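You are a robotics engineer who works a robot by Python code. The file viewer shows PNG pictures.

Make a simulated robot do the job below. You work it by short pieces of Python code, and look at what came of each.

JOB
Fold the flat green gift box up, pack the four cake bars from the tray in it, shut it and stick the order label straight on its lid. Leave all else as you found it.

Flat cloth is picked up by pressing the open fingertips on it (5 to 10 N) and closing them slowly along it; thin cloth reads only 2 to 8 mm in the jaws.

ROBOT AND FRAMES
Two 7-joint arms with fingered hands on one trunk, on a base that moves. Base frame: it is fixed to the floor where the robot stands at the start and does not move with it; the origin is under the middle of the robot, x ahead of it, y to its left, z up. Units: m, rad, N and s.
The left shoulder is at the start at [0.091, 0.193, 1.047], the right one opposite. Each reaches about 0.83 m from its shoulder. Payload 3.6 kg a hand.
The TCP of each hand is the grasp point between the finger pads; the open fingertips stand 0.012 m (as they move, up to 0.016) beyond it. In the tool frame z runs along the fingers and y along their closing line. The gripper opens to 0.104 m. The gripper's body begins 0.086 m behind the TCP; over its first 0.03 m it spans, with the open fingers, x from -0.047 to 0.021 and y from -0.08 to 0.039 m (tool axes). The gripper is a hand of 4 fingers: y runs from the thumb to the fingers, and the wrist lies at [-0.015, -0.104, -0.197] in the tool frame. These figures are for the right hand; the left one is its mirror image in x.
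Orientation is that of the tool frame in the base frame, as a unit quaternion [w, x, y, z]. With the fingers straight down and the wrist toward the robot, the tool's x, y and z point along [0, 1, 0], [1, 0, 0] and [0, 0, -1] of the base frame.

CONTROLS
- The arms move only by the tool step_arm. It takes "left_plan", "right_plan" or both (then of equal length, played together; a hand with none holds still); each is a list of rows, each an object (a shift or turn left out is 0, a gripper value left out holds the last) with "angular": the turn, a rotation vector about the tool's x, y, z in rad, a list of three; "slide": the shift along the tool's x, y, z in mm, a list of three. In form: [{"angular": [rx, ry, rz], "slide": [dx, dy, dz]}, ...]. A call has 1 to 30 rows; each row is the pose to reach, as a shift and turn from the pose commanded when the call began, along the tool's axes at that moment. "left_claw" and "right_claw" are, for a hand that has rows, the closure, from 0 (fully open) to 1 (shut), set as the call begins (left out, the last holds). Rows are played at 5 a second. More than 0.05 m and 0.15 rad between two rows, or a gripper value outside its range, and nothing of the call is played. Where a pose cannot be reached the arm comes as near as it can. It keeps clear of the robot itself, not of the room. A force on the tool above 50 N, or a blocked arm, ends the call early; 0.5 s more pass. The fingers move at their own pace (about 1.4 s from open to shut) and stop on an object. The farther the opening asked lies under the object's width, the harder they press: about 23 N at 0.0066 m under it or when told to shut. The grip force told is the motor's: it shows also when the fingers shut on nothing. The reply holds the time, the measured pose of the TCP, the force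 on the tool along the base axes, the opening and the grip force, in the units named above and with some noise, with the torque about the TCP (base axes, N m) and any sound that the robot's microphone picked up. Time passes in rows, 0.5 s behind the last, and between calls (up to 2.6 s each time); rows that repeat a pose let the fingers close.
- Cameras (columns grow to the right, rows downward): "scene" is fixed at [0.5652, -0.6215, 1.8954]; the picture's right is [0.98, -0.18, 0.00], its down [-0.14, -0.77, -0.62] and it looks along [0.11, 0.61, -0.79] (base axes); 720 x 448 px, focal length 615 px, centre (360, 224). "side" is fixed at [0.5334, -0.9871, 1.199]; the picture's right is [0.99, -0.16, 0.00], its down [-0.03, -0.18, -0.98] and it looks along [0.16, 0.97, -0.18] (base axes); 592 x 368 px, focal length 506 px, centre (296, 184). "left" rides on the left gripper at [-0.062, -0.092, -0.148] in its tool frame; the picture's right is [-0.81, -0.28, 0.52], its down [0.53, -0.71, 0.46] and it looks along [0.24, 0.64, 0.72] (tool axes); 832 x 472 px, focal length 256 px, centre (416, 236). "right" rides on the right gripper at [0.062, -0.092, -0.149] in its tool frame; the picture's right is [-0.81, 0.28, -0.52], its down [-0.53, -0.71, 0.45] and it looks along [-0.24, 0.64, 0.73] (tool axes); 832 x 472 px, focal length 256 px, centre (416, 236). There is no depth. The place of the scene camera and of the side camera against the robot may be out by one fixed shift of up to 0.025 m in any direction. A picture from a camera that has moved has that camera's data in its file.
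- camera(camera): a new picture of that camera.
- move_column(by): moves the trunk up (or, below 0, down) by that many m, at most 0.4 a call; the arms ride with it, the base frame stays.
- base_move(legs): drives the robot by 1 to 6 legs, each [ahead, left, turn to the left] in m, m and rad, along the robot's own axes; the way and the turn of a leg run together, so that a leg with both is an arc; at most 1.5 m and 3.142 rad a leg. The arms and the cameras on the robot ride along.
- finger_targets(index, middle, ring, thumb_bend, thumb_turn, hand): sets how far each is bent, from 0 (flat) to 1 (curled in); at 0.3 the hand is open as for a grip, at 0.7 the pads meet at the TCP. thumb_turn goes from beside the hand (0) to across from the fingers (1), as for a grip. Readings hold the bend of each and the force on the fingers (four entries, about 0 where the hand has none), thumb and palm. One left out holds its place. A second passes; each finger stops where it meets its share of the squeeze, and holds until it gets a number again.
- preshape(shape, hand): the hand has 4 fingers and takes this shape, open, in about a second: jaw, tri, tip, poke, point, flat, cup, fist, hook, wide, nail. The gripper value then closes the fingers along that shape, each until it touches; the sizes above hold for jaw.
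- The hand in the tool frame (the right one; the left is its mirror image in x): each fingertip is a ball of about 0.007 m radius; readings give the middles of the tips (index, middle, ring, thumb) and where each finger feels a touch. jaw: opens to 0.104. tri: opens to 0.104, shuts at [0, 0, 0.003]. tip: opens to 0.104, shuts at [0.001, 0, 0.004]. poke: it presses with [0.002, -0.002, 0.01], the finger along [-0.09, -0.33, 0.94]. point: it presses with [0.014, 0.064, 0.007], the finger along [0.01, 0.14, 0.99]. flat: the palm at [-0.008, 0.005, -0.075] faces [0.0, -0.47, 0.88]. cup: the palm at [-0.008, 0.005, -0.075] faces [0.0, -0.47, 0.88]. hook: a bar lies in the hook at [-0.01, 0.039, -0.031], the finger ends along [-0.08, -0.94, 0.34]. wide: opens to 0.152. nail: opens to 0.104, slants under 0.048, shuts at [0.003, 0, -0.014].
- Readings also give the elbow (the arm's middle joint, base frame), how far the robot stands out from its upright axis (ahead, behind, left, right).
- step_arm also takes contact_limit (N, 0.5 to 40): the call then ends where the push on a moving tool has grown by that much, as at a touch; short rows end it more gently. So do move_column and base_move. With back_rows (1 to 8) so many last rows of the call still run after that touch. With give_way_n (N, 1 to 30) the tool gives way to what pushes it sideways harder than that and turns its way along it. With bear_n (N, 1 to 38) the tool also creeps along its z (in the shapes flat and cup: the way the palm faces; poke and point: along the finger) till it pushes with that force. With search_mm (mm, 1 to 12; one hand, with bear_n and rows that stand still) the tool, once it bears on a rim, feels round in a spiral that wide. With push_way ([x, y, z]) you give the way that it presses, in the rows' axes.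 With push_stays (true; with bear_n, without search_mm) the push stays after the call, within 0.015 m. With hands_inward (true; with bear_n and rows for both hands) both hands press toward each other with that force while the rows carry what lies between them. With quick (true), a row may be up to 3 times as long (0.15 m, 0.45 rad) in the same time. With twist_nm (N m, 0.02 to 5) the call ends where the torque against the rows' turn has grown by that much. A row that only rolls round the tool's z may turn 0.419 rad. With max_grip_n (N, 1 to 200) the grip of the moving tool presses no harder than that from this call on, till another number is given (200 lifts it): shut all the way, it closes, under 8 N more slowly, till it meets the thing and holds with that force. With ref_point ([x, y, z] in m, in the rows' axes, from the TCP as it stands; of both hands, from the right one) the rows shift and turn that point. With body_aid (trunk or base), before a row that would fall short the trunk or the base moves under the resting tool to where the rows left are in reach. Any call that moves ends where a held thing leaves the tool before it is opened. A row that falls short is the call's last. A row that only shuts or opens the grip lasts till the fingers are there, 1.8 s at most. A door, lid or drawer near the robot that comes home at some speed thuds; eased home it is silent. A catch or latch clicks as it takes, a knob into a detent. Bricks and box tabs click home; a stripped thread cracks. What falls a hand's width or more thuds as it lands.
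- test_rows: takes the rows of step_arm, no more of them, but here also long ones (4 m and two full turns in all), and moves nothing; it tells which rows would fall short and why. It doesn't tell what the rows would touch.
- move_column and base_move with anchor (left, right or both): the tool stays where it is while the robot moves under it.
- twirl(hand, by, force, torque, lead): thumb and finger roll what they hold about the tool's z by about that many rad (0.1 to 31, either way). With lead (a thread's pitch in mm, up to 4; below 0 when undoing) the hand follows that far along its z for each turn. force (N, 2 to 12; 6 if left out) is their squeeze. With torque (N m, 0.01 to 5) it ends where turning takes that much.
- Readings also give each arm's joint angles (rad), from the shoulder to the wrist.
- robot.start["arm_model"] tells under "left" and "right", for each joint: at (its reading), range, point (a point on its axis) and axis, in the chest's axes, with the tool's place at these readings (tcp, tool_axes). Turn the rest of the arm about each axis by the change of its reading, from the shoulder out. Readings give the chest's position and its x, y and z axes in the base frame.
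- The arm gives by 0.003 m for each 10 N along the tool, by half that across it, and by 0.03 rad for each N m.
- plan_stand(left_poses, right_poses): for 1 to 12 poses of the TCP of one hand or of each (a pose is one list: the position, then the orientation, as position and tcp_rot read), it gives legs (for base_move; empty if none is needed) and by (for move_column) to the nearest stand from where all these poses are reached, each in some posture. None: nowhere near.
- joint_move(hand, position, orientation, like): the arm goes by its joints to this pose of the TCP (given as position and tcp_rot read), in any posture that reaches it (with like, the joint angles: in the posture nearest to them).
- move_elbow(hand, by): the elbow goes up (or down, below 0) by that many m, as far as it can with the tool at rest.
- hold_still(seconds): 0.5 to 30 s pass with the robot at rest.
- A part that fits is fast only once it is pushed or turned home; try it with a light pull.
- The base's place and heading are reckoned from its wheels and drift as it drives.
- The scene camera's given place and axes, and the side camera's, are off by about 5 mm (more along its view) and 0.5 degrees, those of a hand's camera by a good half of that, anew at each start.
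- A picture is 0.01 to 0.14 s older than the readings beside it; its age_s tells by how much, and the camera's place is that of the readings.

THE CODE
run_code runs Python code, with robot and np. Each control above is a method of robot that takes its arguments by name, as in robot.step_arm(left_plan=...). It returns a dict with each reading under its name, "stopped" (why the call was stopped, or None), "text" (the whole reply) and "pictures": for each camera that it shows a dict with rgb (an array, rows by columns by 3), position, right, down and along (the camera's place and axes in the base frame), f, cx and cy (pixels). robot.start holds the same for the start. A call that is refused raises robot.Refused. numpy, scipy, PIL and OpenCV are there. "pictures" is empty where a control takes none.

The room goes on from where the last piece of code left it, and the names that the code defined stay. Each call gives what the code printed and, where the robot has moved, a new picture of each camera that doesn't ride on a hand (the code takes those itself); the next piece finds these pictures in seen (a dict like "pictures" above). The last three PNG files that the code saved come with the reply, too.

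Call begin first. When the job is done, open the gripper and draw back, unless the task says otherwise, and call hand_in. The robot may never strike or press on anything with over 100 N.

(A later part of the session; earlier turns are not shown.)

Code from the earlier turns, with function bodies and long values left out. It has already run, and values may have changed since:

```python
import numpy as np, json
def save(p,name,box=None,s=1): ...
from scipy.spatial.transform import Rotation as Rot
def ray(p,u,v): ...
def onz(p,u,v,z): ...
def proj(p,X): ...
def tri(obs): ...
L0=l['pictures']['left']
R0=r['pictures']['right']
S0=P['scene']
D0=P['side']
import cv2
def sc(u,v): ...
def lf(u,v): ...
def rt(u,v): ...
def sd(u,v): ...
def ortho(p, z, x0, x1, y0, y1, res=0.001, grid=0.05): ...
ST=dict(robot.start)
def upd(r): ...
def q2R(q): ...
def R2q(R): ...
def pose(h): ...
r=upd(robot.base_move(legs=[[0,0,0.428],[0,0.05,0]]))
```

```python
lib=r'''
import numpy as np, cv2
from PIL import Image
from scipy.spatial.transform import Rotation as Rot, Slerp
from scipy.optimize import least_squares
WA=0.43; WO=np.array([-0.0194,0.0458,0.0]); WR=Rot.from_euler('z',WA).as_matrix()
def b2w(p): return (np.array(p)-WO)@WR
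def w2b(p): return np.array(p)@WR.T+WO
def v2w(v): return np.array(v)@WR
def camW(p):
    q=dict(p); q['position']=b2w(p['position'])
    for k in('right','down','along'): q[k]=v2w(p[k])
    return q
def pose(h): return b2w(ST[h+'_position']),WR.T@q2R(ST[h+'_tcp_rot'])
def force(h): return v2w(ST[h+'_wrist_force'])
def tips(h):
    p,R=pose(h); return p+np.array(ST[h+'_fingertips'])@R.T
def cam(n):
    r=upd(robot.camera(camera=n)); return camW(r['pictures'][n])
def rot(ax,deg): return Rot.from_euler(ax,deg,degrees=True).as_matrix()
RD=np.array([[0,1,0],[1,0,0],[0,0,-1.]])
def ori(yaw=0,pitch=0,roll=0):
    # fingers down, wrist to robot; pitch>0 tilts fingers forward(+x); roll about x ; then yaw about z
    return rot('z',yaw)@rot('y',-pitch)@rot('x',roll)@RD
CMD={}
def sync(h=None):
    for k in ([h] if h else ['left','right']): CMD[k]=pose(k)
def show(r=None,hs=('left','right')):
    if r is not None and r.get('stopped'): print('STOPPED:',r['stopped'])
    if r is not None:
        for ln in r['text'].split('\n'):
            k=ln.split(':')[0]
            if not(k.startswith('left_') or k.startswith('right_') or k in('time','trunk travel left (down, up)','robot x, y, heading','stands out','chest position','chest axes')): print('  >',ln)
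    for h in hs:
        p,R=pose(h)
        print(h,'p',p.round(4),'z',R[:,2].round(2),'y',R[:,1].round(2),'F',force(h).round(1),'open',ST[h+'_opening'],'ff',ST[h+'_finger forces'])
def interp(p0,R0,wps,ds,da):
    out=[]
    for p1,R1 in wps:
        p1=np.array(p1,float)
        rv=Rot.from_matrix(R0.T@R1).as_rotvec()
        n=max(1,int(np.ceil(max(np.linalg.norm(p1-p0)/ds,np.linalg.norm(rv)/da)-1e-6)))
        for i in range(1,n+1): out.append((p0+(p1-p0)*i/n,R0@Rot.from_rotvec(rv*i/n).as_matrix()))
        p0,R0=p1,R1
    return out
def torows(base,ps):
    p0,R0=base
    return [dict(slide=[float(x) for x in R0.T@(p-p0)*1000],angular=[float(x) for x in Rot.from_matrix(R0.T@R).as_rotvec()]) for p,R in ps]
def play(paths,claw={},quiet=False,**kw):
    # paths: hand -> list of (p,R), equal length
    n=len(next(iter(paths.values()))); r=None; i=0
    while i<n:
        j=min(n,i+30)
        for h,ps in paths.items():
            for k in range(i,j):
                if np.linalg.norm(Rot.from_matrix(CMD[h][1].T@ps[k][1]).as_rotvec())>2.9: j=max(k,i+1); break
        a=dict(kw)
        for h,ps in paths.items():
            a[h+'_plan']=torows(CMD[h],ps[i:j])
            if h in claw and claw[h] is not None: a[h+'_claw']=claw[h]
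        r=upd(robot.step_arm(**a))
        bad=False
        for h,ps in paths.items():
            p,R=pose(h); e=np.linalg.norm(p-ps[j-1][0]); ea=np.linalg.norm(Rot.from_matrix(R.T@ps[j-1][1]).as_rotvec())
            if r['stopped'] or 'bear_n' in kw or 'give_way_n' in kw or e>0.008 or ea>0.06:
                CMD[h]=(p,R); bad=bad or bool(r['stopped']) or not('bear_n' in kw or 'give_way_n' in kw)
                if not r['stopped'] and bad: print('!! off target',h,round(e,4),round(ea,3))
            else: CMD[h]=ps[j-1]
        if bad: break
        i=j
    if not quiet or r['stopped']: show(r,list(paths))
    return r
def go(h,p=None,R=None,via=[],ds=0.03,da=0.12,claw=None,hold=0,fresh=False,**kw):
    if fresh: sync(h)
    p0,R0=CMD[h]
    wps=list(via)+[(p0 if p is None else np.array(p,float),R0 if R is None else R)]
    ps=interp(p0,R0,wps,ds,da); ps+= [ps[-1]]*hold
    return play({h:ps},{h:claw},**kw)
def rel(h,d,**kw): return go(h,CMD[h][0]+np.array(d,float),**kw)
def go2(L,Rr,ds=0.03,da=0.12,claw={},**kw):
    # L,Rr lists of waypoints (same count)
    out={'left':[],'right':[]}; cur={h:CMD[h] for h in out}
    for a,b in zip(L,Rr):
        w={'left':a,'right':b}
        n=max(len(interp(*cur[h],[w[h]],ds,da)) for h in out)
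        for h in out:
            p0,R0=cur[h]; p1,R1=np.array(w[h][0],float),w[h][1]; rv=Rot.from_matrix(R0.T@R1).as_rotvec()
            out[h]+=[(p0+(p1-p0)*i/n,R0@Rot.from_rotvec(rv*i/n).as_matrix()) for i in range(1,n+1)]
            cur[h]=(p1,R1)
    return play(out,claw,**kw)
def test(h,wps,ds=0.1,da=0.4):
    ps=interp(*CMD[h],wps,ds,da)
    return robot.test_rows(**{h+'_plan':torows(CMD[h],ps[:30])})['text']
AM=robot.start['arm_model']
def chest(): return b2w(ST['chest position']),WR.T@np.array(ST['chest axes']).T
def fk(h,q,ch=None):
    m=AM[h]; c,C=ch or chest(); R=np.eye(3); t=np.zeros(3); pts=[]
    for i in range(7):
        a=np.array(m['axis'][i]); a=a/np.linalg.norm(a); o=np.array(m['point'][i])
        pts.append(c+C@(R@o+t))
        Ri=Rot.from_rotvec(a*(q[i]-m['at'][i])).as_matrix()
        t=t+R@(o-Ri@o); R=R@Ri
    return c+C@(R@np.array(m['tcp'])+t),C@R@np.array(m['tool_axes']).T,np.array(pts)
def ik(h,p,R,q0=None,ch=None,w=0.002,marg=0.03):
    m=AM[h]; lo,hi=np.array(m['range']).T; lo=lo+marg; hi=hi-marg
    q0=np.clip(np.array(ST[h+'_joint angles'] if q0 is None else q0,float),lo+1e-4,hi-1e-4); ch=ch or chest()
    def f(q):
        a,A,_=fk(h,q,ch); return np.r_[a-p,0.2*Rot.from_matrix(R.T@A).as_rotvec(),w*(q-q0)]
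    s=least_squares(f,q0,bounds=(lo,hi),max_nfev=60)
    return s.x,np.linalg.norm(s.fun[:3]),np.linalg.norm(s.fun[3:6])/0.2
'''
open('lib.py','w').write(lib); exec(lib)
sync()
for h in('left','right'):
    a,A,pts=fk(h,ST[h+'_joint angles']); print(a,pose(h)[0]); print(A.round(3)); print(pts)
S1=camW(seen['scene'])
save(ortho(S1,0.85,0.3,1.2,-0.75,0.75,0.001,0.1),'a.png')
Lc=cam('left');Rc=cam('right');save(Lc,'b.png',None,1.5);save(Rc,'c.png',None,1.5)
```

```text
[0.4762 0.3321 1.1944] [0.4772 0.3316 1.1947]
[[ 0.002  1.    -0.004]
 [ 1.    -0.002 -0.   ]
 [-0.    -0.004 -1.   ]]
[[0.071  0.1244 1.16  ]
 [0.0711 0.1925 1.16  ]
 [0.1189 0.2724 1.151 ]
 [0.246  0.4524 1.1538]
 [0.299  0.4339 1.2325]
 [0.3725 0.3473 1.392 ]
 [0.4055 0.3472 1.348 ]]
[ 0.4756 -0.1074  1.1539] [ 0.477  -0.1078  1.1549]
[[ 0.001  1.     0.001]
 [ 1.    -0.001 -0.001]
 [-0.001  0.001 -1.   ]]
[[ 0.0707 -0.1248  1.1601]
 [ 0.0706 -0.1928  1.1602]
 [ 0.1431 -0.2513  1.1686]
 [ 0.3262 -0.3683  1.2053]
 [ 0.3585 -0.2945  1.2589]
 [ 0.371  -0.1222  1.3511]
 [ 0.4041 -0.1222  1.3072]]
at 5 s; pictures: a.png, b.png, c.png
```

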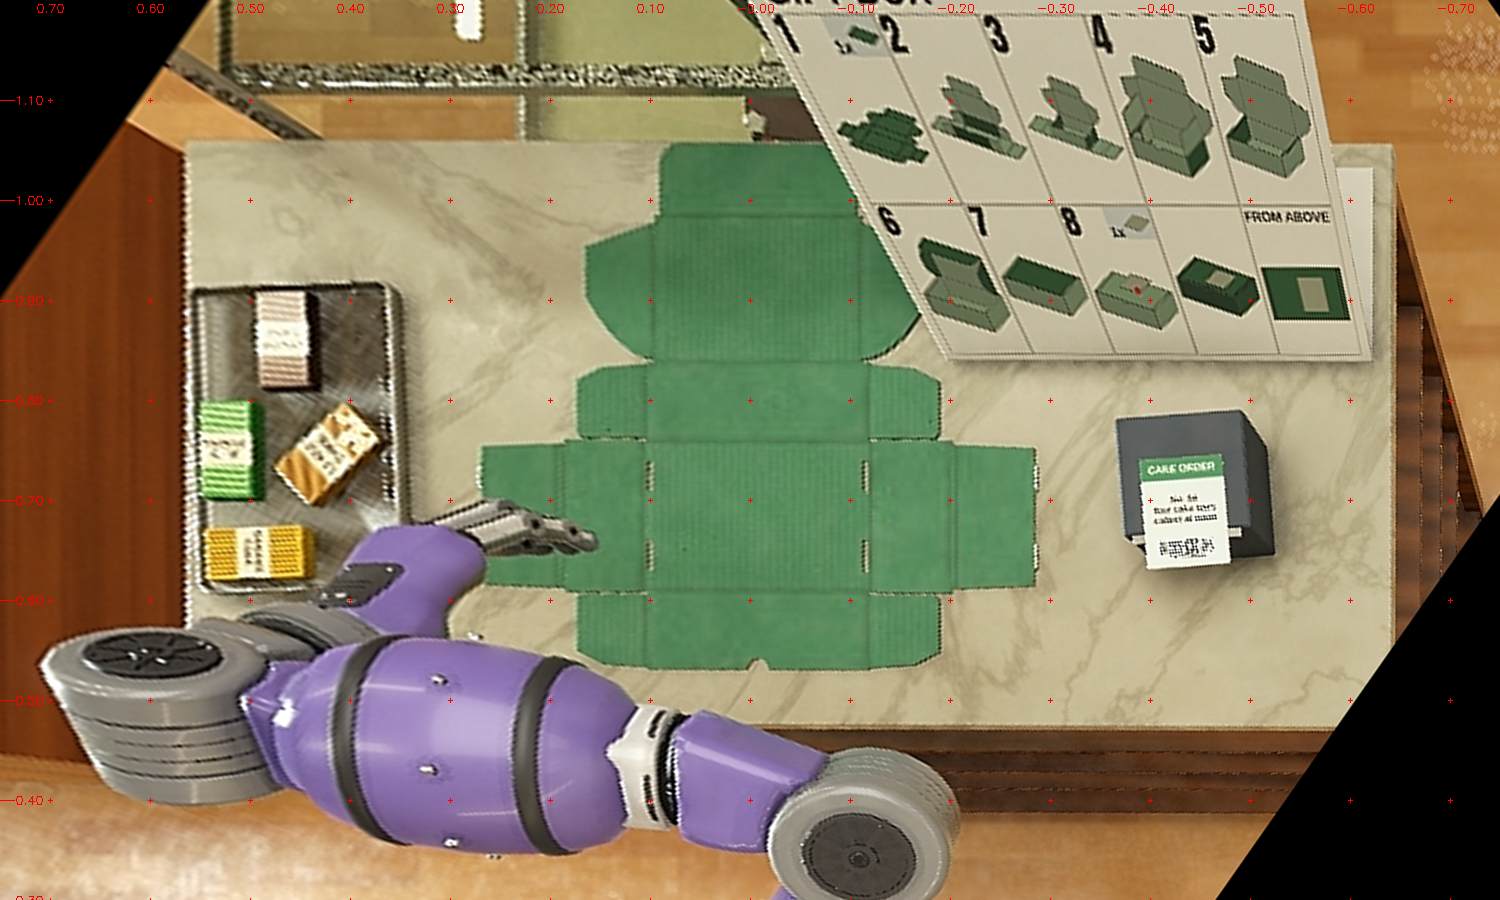

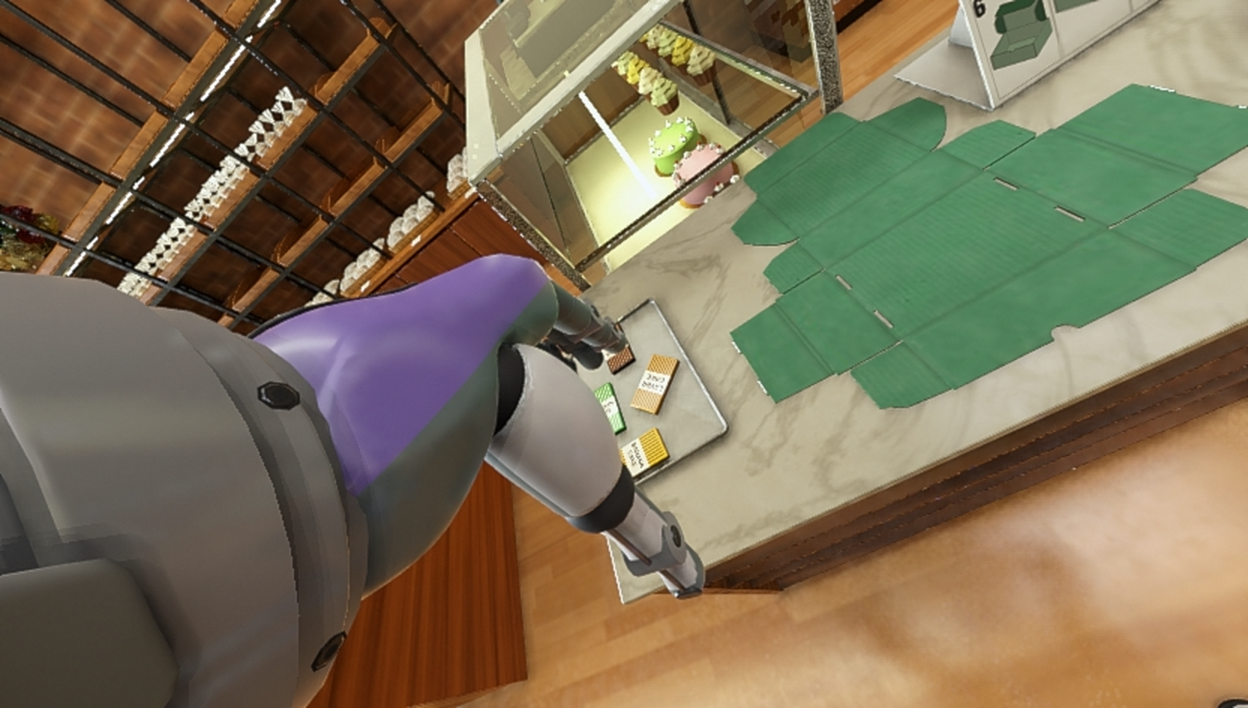

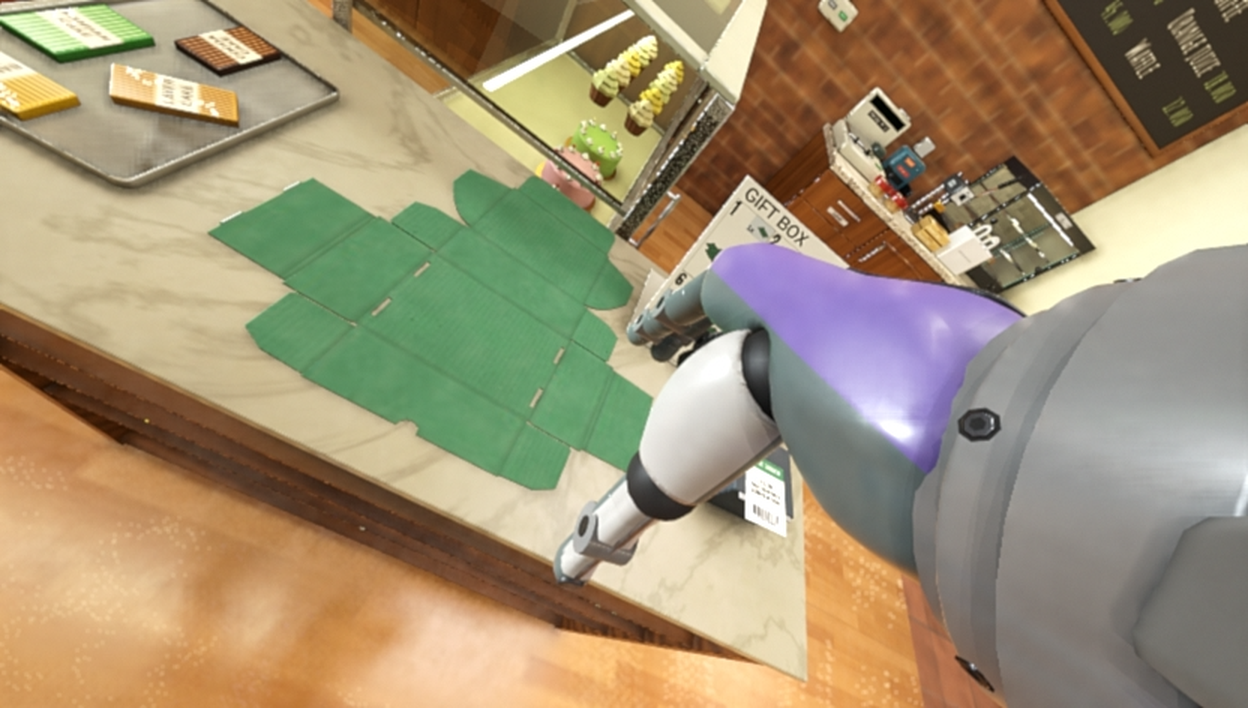

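```python
def relcam(h,c):
    p,R=pose(h); return {k:(R.T@(c[k]-p) if k=='position' else R.T@c[k]) for k in('position','right','down','along')}
HC={'left':relcam('left',Lc),'right':relcam('right',Rc)}
def vcam(h,p,R):
    c=HC[h]; d={k:R@c[k] for k in c}; d['position']=d['position']+p; d.update(f=255.5,cx=416,cy=236); return d
print(HC)
D1=camW(seen['side'])
# card corners
for n,o in dict(tl=[(S1,478,86),(D1,382,125)],tr=[(S1,653,226),(D1,537,136)],br=[(S1,547,349),(D1,476,283)]).items(): print(n,tri(o))
card=np.array([[0.83,-0.19,0.85],[0.83,-0.61,0.85],[0.93,-0.19,1.12],[0.93,-0.61,1.12]])
for p,R in [((0.66,-0.52,1.05),ori(-25,25)),((0.68,-0.5,1.08),ori(-35,20)),((0.7,-0.5,1.05),ori(-35,30))]:
    print(proj(vcam('right',np.array(p),R),card).round(),vcam('right',np.array(p),R)['position'],ik('right',np.array(p),R))
```

```text
{'left': {'position': array([-0.062 , -0.0941, -0.1482]), 'right': array([-0.81  , -0.2749,  0.518 ]), 'down': array([ 0.5327, -0.7143,  0.4538]), 'along': array([0.2454, 0.6435, 0.7251])}, 'right': {'position': array([ 0.0619, -0.0947, -0.148 ]), 'right': array([-0.8088,  0.2744, -0.5202]), 'down': array([-0.534 , -0.7132,  0.4541]), 'along': array([-0.2463,  0.645 ,  0.7233])}}
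tl (array([ 0.9951, -0.195 ,  1.1102]), [array([-0.6, -0. ]), array([ 0.5, -0.1])])
tr (array([ 0.9911, -0.6222,  1.113 ]), [array([0.5, 0.1]), array([-0.4,  0.1])])
br (array([ 0.8399, -0.6199,  0.8494]), [array([-0.2, -0.1]), array([ 0.3, -0. ])])
[[-172.  195.]
 [ 354.  291.]
 [ -85. -256.]
 [ 430.  132.]] [ 0.5517 -0.4012  1.1441] (array([ 1.8553,  1.2035, -1.1861,  1.3864, -2.3858,  0.8685, -2.3321]), np.float64(2.371869908035816e-05), np.float64(0.00015612237228727452))
[[-253.  290.]
 [ 349.  289.]
 [-425. -388.]
 [ 416.  128.]] [ 0.6012 -0.3692  1.1867] (array([ 2.0033,  1.0212, -1.2159,  1.2482, -2.4344,  1.1456, -2.2645]), np.float64(2.756331699115687e-05), np.float64(5.884920593475868e-05))
[[-586.  328.]
 [ 347.  315.]
 [-489. -529.]
 [ 416.  142.]] [ 0.6077 -0.3598  1.1308] (array([ 1.8914,  1.0343, -1.2566,  1.3097, -2.6868,  0.9949, -2.026 ]), np.float64(2.581953149470195e-05), np.float64(0.00012519632787644946))
at 5 s; pictures: none, as the robot has not moved
```

```python
card=np.array([[0.84,-0.195,0.85],[0.84,-0.62,0.85],[0.995,-0.195,1.11],[0.995,-0.62,1.11]])
p=np.array([0.72,-0.44,1.10]);R=ori(-8,12)
print(proj(vcam('right',p,R),card).round(),ik('right',p,R))
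print(test('right',[((0.55,-0.3,1.15),ori(0,10)),(p,R)]))
go('right',p,R,via=[((0.55,-0.3,1.15),ori(0,10))],ds=0.04)
C1=cam('right');save(C1,'a.png',None,1.5)
def rect(c,corners,W,H):
    uv=proj(c,corners).astype(np.float32)-0.5
    M=cv2.getPerspectiveTransform(uv,np.float32([[0,H],[W,H],[0,0],[W,0]]))
    return cv2.warpPerspective(c['rgb'],M,(W,H),flags=cv2.INTER_CUBIC)
save(rect(C1,card,1500,1060),'b.png')
```

```text
[[153. 229.]
 [422. 332.]
 [256.   5.]
 [511. 191.]] (array([ 2.2355,  0.8412, -1.4475,  0.8495, -1.7837,  0.9779, -2.972 ]), np.float64(0.0003124351367652028), np.float64(0.002307737612308447))
every row is in reach
right fingertips at the last pose, as now bent (base frame): [[0.87, -0.034, 1.109], [0.876, -0.05, 1.108], [0.88, -0.066, 1.112], [0.762, -0.072, 1.086]]
  > right joints allow a turn about the tool's z of: [1.222, 0.0]
right p [ 0.7167 -0.4426  1.1   ] z [ 0.21 -0.03 -0.98] y [ 0.97 -0.14  0.21] F [0.  0.5 0. ] open 0.1038 ff [0.0, 0.1, 0.0, 0.0, 0.1, 0.0]
at 8 s; pictures: scene, side, a.png, b.png
```

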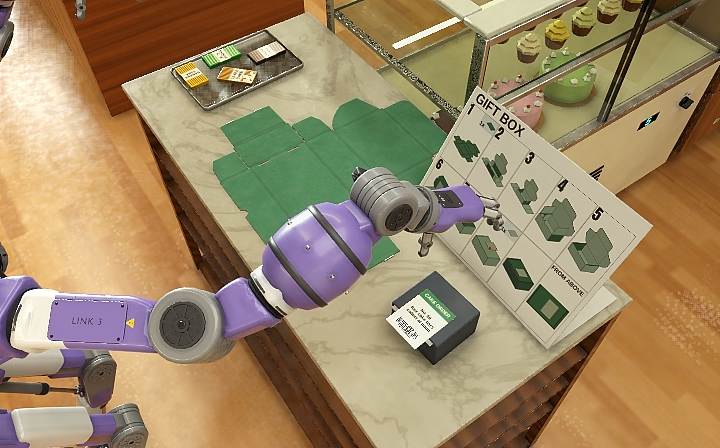

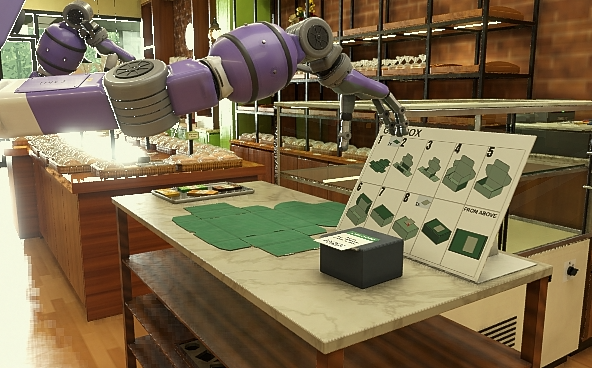

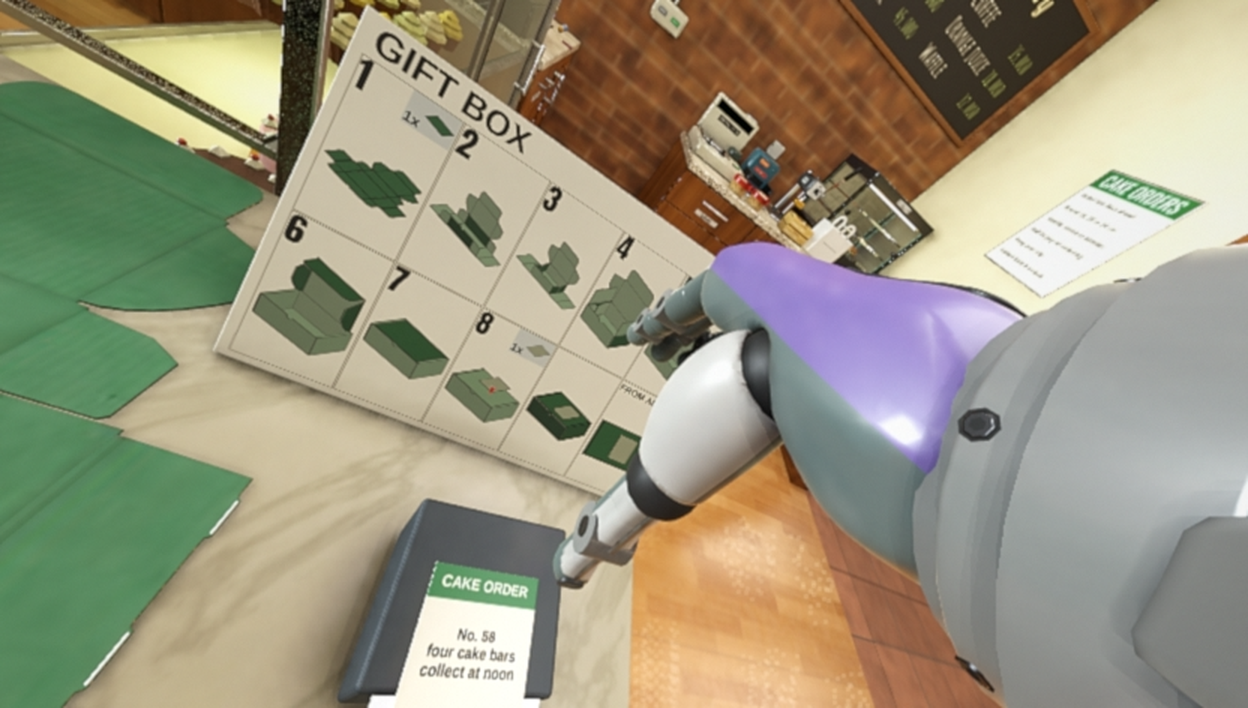

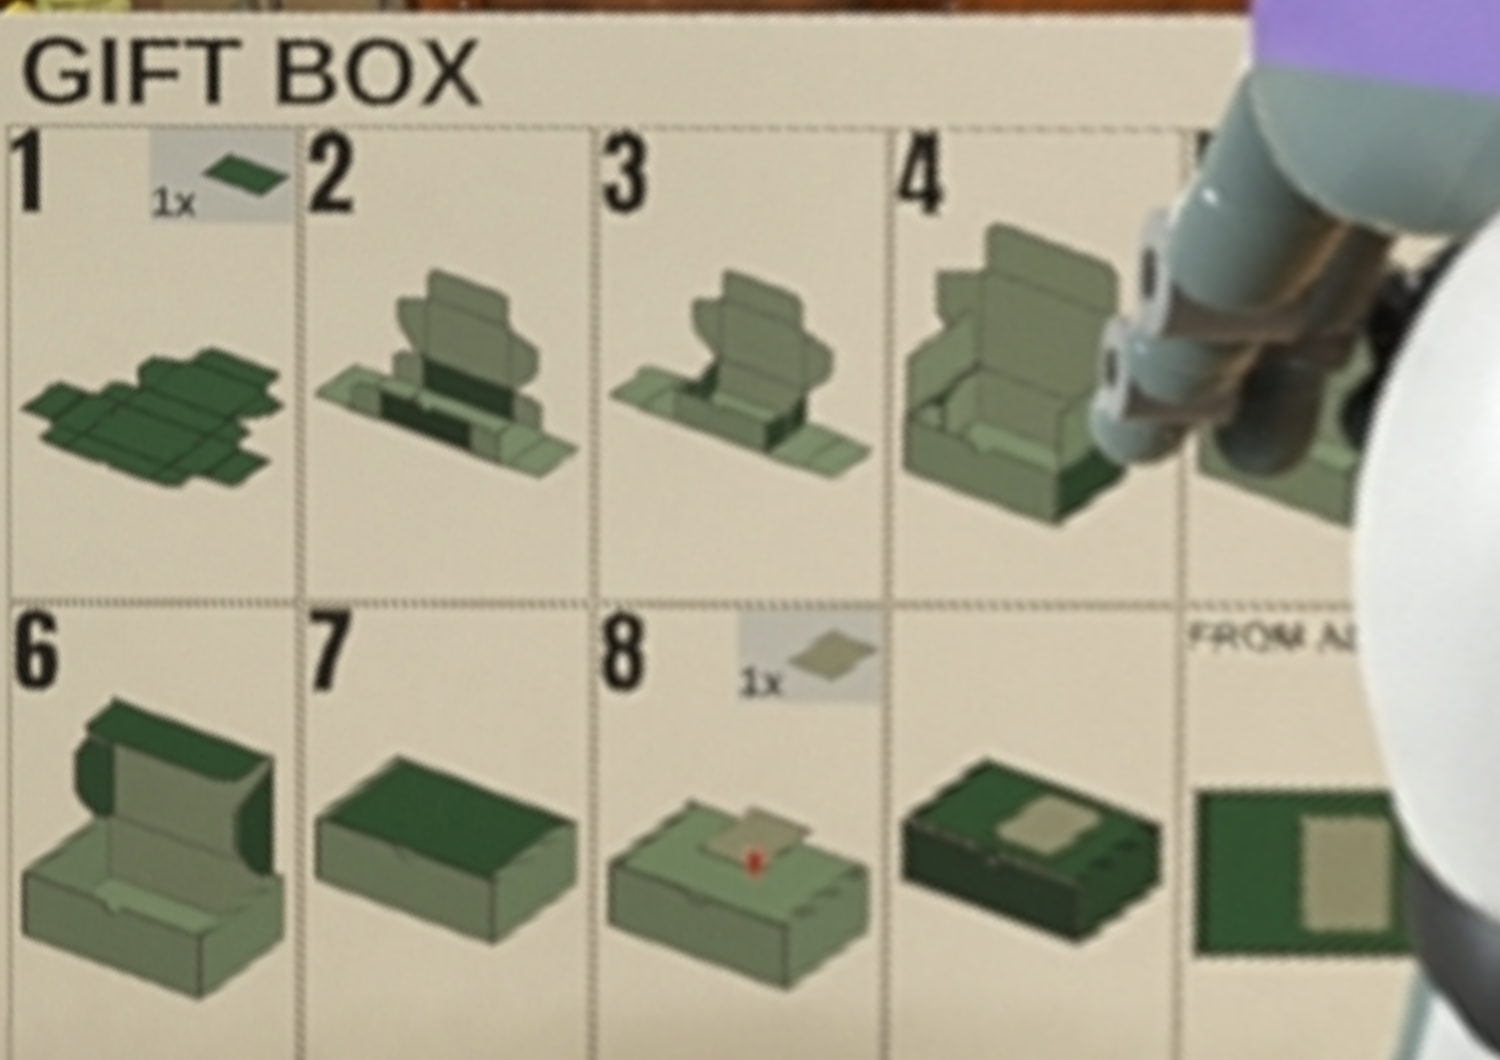

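```python
save(C1,'c.png',(640,100,832,210),6)
go('right',(0.56,-0.2,0.97),ori(0,20),via=[((0.55,-0.3,1.12),ori(0,15))],ds=0.04,fresh=True)
go('left',(0.56,0.2,0.97),ori(0,20),ds=0.04,fresh=True)
Lc=cam('left');Rc=cam('right');save(Lc,'a.png',None,1.6);save(Rc,'b.png',None,1.6)
print(ST['left_joint angles'],ST['right_joint angles'],chest())
```

```text
> right joints allow a turn about the tool's z of: [5.411, -0.698]
right p [ 0.5617 -0.1987  0.9692] z [ 0.34 -0.   -0.94] y [0.94 0.   0.34] F [ 0.7  0.6 -0.8] open 0.1038 ff [0.0, 0.0, 0.0, 0.0, 0.0, 0.0]
  > left joints allow a turn about the tool's z of: [3.84, -0.873]
left p [0.5592 0.2029 0.9675] z [ 0.34  0.   -0.94] y [0.94 0.   0.34] F [ 1.  -0.4 -0.4] open 0.1036 ff [0.0, 0.0, 0.1, 0.0, 0.0, 0.0]
[1.293, 0.962, -0.784, 2.189, 0.454, -1.318, 0.983] [1.731, 1.07, -1.309, 2.185, -2.646, 1.206, -1.908] (array([ 0.0534, -0.0004,  1.1685]), array([[ 0.8757,  0.0012,  0.4829],
       [-0.001 ,  1.    , -0.0006],
       [-0.4829,  0.    ,  0.8757]]))
at 12 s; pictures: scene, side, c.png, a.png, b.png
```

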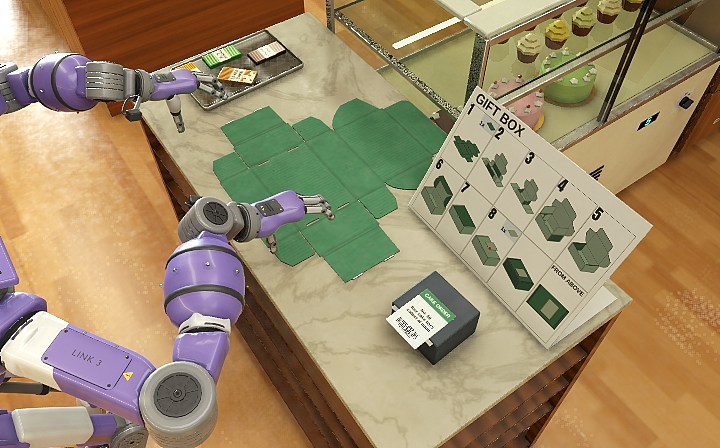

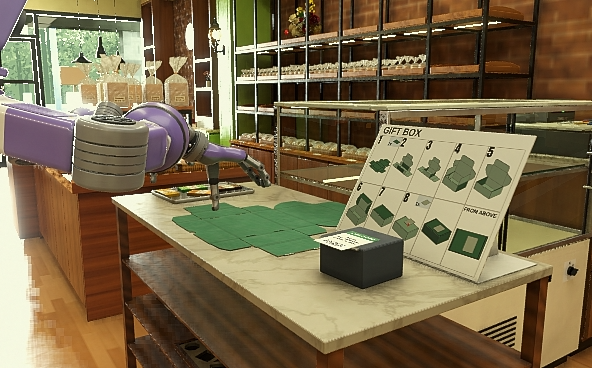

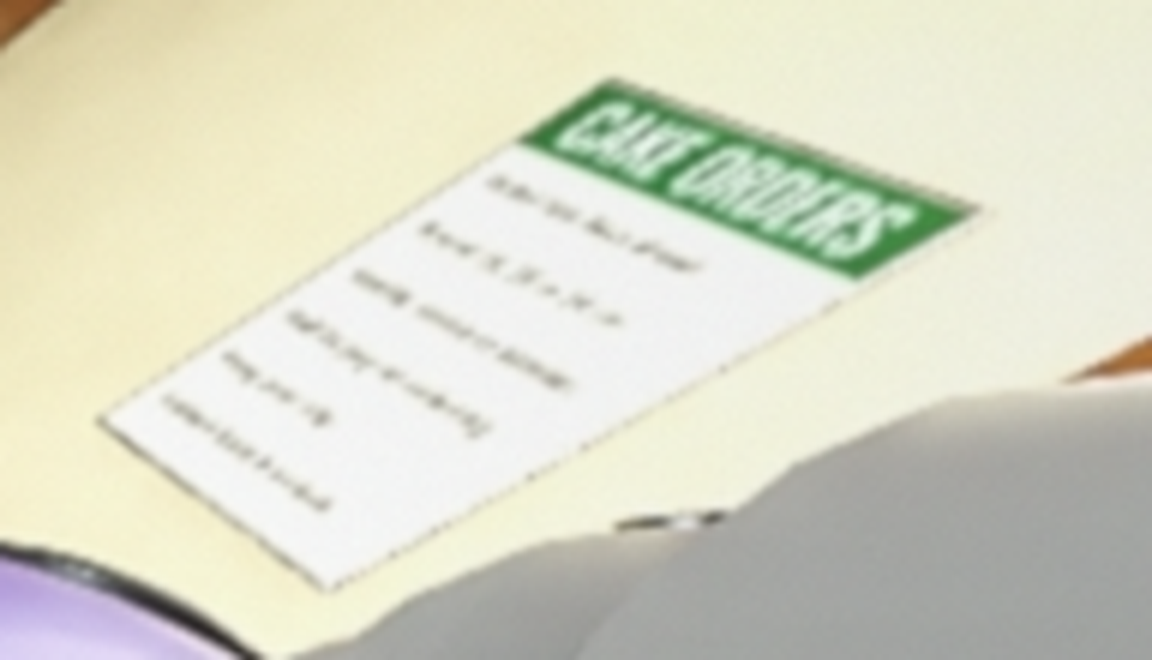

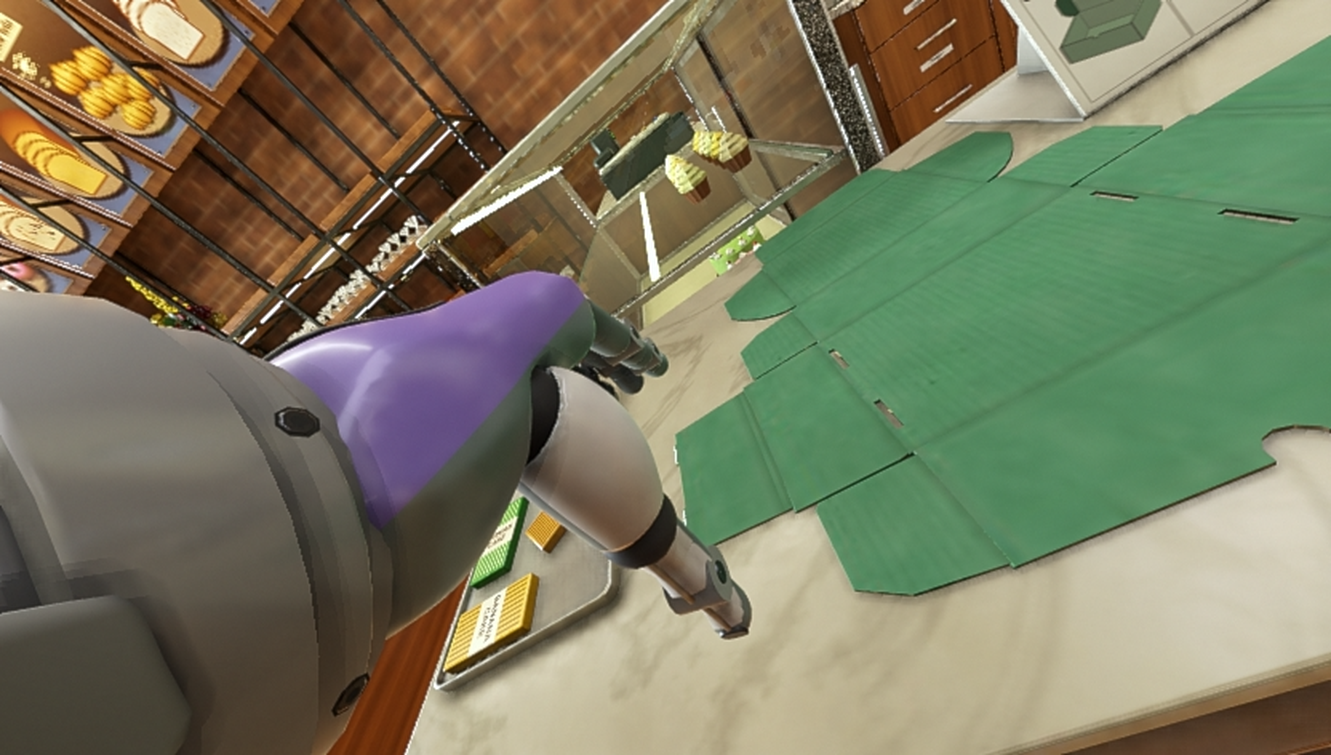

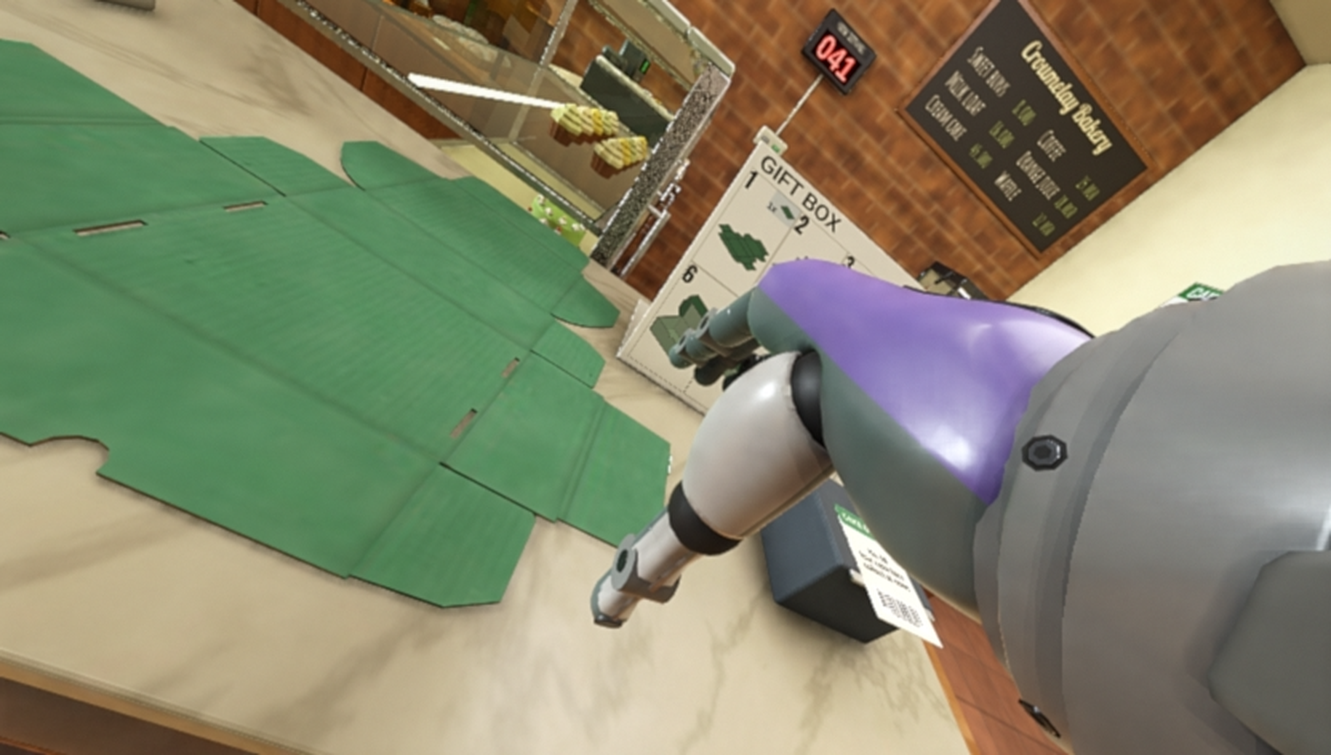

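```python
Lc1,Rc1=Lc,Rc
p=np.array([0.52,0.22,0.935]);R=ori(0,68)
print(ik('left',p,R),vcam('left',p,R)['position'])
print(proj(vcam('left',p,R),np.array([[0.52,0.18,0.85],[0.52,0,0.85],[0.52,-0.18,0.85],[0.6,0.28,0.85],[1,0,0.85]])))
print(test('left',[(p,R)]))
go('left',p,R)
Lc=cam('left');save(Lc,'a.png',None,1.8)
```

```text
(array([ 0.9186,  1.1111, -1.1834,  2.1481, -1.2054, -1.1801,  2.0172]), np.float64(3.631625634495035e-05), np.float64(0.0004236559437767875)) [0.3473 0.158  0.9032]
[[ 540.828   380.5273]
 [ 961.6624  202.2608]
 [2029.6299 -250.1331]
 [ 437.4327  391.3518]
 [ 604.373   264.4397]]
every row is in reach
left fingertips at the last pose, as now bent (base frame): [[0.386, 0.468, 0.988], [0.38, 0.484, 0.988], [0.37, 0.499, 0.991], [0.343, 0.455, 0.88]]
  > left joints allow a turn about the tool's z of: [1.396, -3.142]
left p [0.5196 0.2209 0.9341] z [ 0.93 -0.   -0.38] y [0.38 0.   0.93] F [-0.3 -0.2 -0.6] open 0.1037 ff [0.0, 0.0, 0.1, 0.0, 0.0, 0.1]
at 14 s; pictures: scene, side, a.png
```

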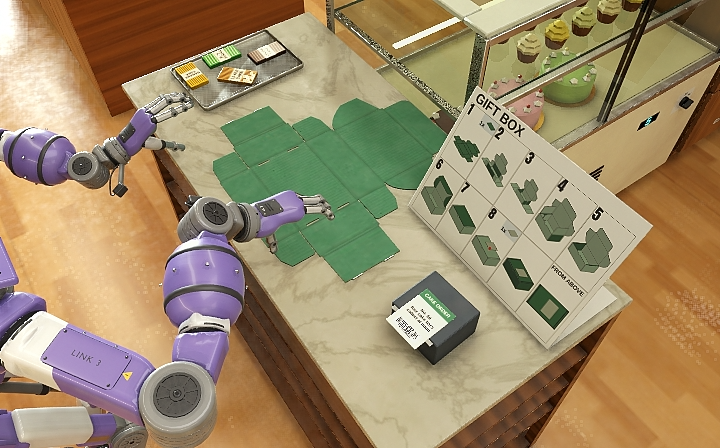

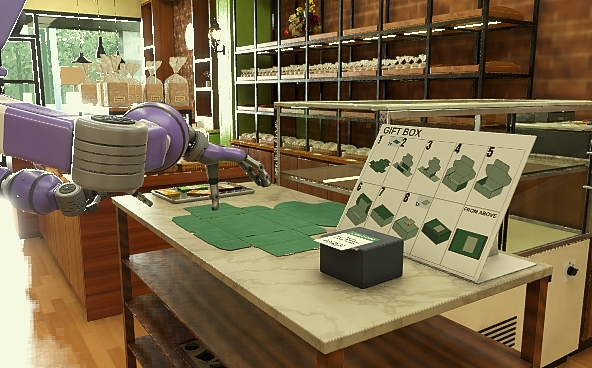

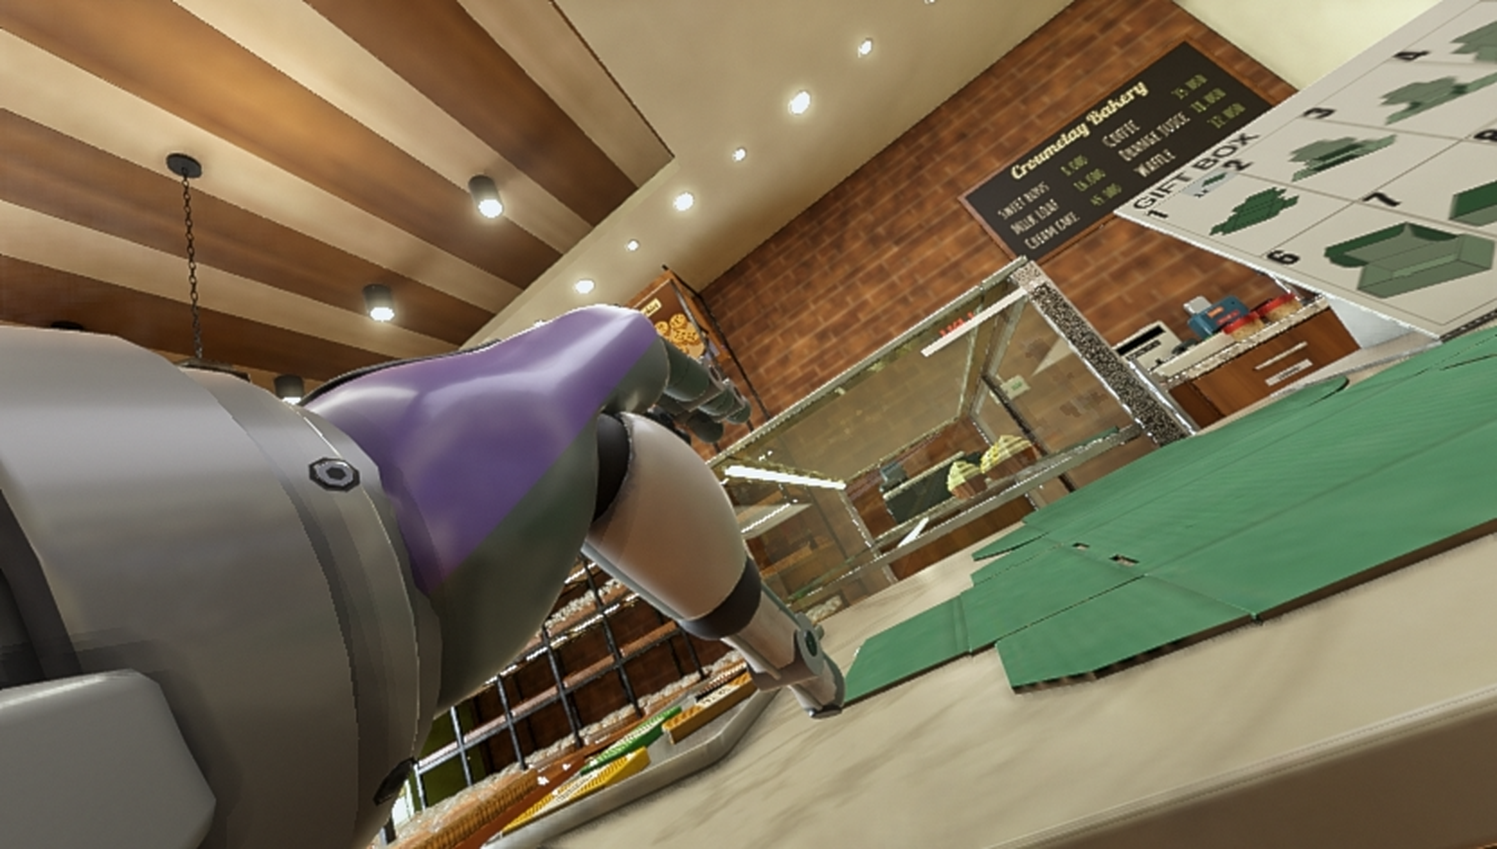

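```python
def look(c,target,fov=30,W=1200,H=800,up=(0,0,1)):
    a=np.array(target,float)-c['position']; a/=np.linalg.norm(a)
    r=np.cross(a,up); r/=np.linalg.norm(r); d=np.cross(a,r)
    f=W/2/np.tan(np.radians(fov/2))
    U,V=np.meshgrid(np.arange(W)+0.5,np.arange(H)+0.5)
    D=a+((U-W/2)/f)[...,None]*r+((V-H/2)/f)[...,None]*d
    uv=proj(c,c['position']+D).astype(np.float32)
    uv[(D@c['along'])<0.05]=-100
    im=cv2.remap(c['rgb'],uv[...,0]-0.5,uv[...,1]-0.5,cv2.INTER_CUBIC)
    return dict(rgb=np.ascontiguousarray(im),position=c['position'],right=r,down=d,along=a,f=f,cx=W/2,cy=H/2)
V=look(Lc,(0.6,0.12,0.85),60,1500,600);save(V,'a.png')
rel('left',(0,0,-0.012))
Lc=cam('left');V2=look(Lc,(0.6,0.12,0.85),60,1500,600);save(V2,'b.png');print(V2['position'])
```

```text
> left joints allow a turn about the tool's z of: [1.396, -3.142]
left p [0.5195 0.2204 0.9228] z [ 0.93 -0.   -0.38] y [0.38 0.   0.93] F [-0.6  0.2  1.1] open 0.1037 ff [0.0, 0.0, 0.0, 0.1, 0.0, 0.1]
[0.3461 0.1583 0.8917]
at 15 s; pictures: scene, side, a.png, b.png
```

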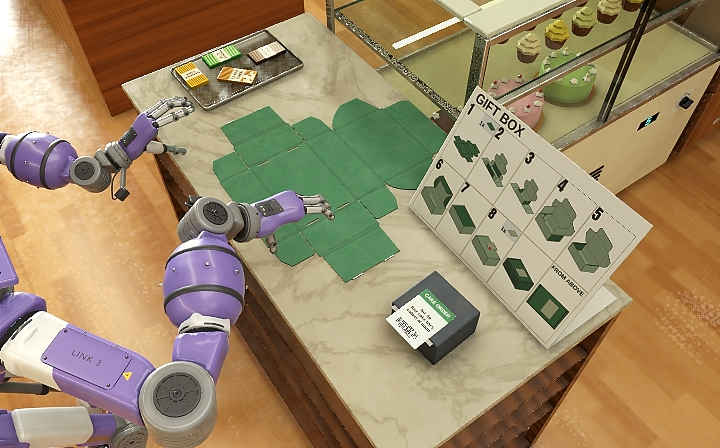

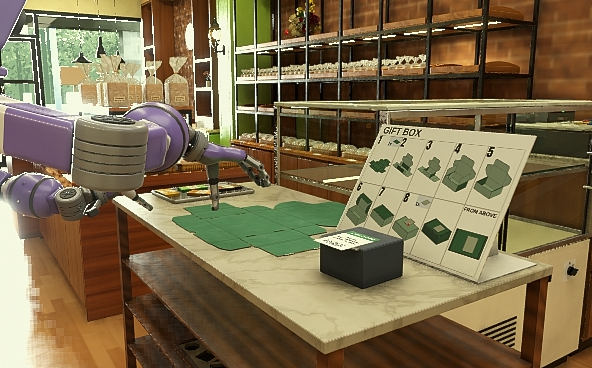

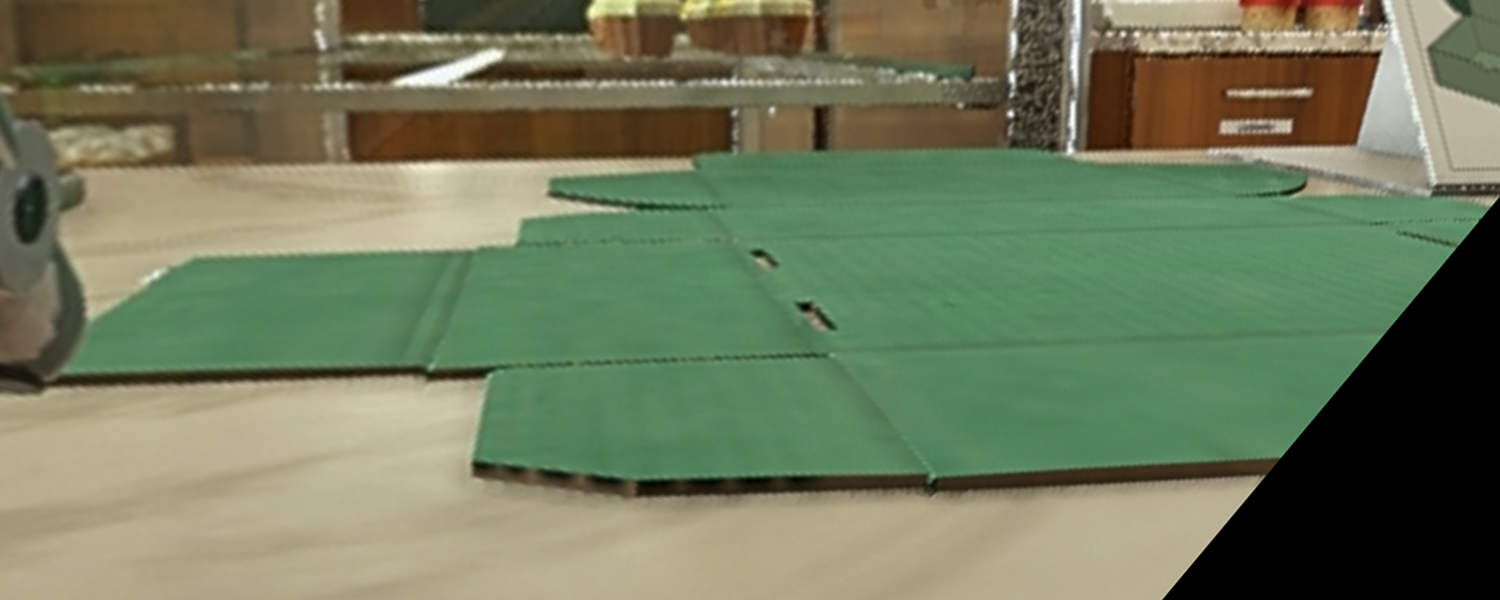

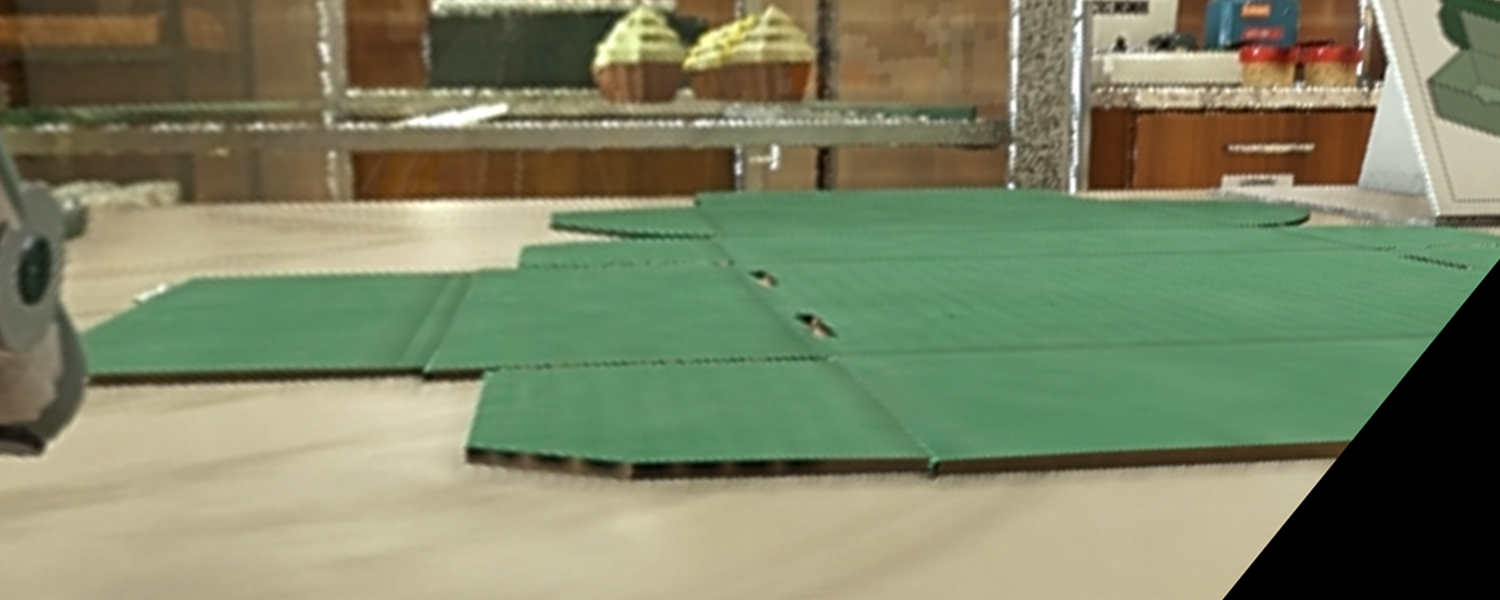

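```python
go('left',(0.56,0.22,1.0),ori(0,40))
go('left',(0.66,0.12,1.0),ori(-40,32))
go('right',(0.53,-0.03,1.04),ori(0,0))
def handview(n=500,fov=65):
    c=cam('left'); p,R=pose('right')
    return look(c,p+R@np.array([0,0,-0.035]),fov,n,n)
V=handview(900);save(V,'a.png');print(V['position'])
```

```text
> left joints allow a turn about the tool's z of: [0.873, -2.094]
left p [0.5607 0.2202 0.9991] z [ 0.64  0.   -0.77] y [ 0.77 -0.    0.64] F [-0.2 -0.2  0.2] open 0.1037 ff [0.1, 0.0, 0.1, 0.0, 0.1, 0.1]
  > left joints allow a turn about the tool's z of: [0.0, 0.0]
left p [0.6602 0.1199 0.9983] z [ 0.4  -0.34 -0.85] y [ 0.65 -0.54  0.53] F [ 0.4 -0.3 -0.4] open 0.1037 ff [0.1, 0.0, 0.1, 0.1, 0.0, 0.1]
  > right joints allow a turn about the tool's z of: [2.269, -0.873]
right p [ 0.5308 -0.0305  1.0395] z [ 0.   -0.01 -1.  ] y [ 1. -0.  0.] F [-0.5  0.6  1.3] open 0.1038 ff [0.0, 0.0, 0.1, 0.0, 0.0, 0.0]
[0.5    0.1732 1.0757]
at 20 s; pictures: scene, side, a.png
```

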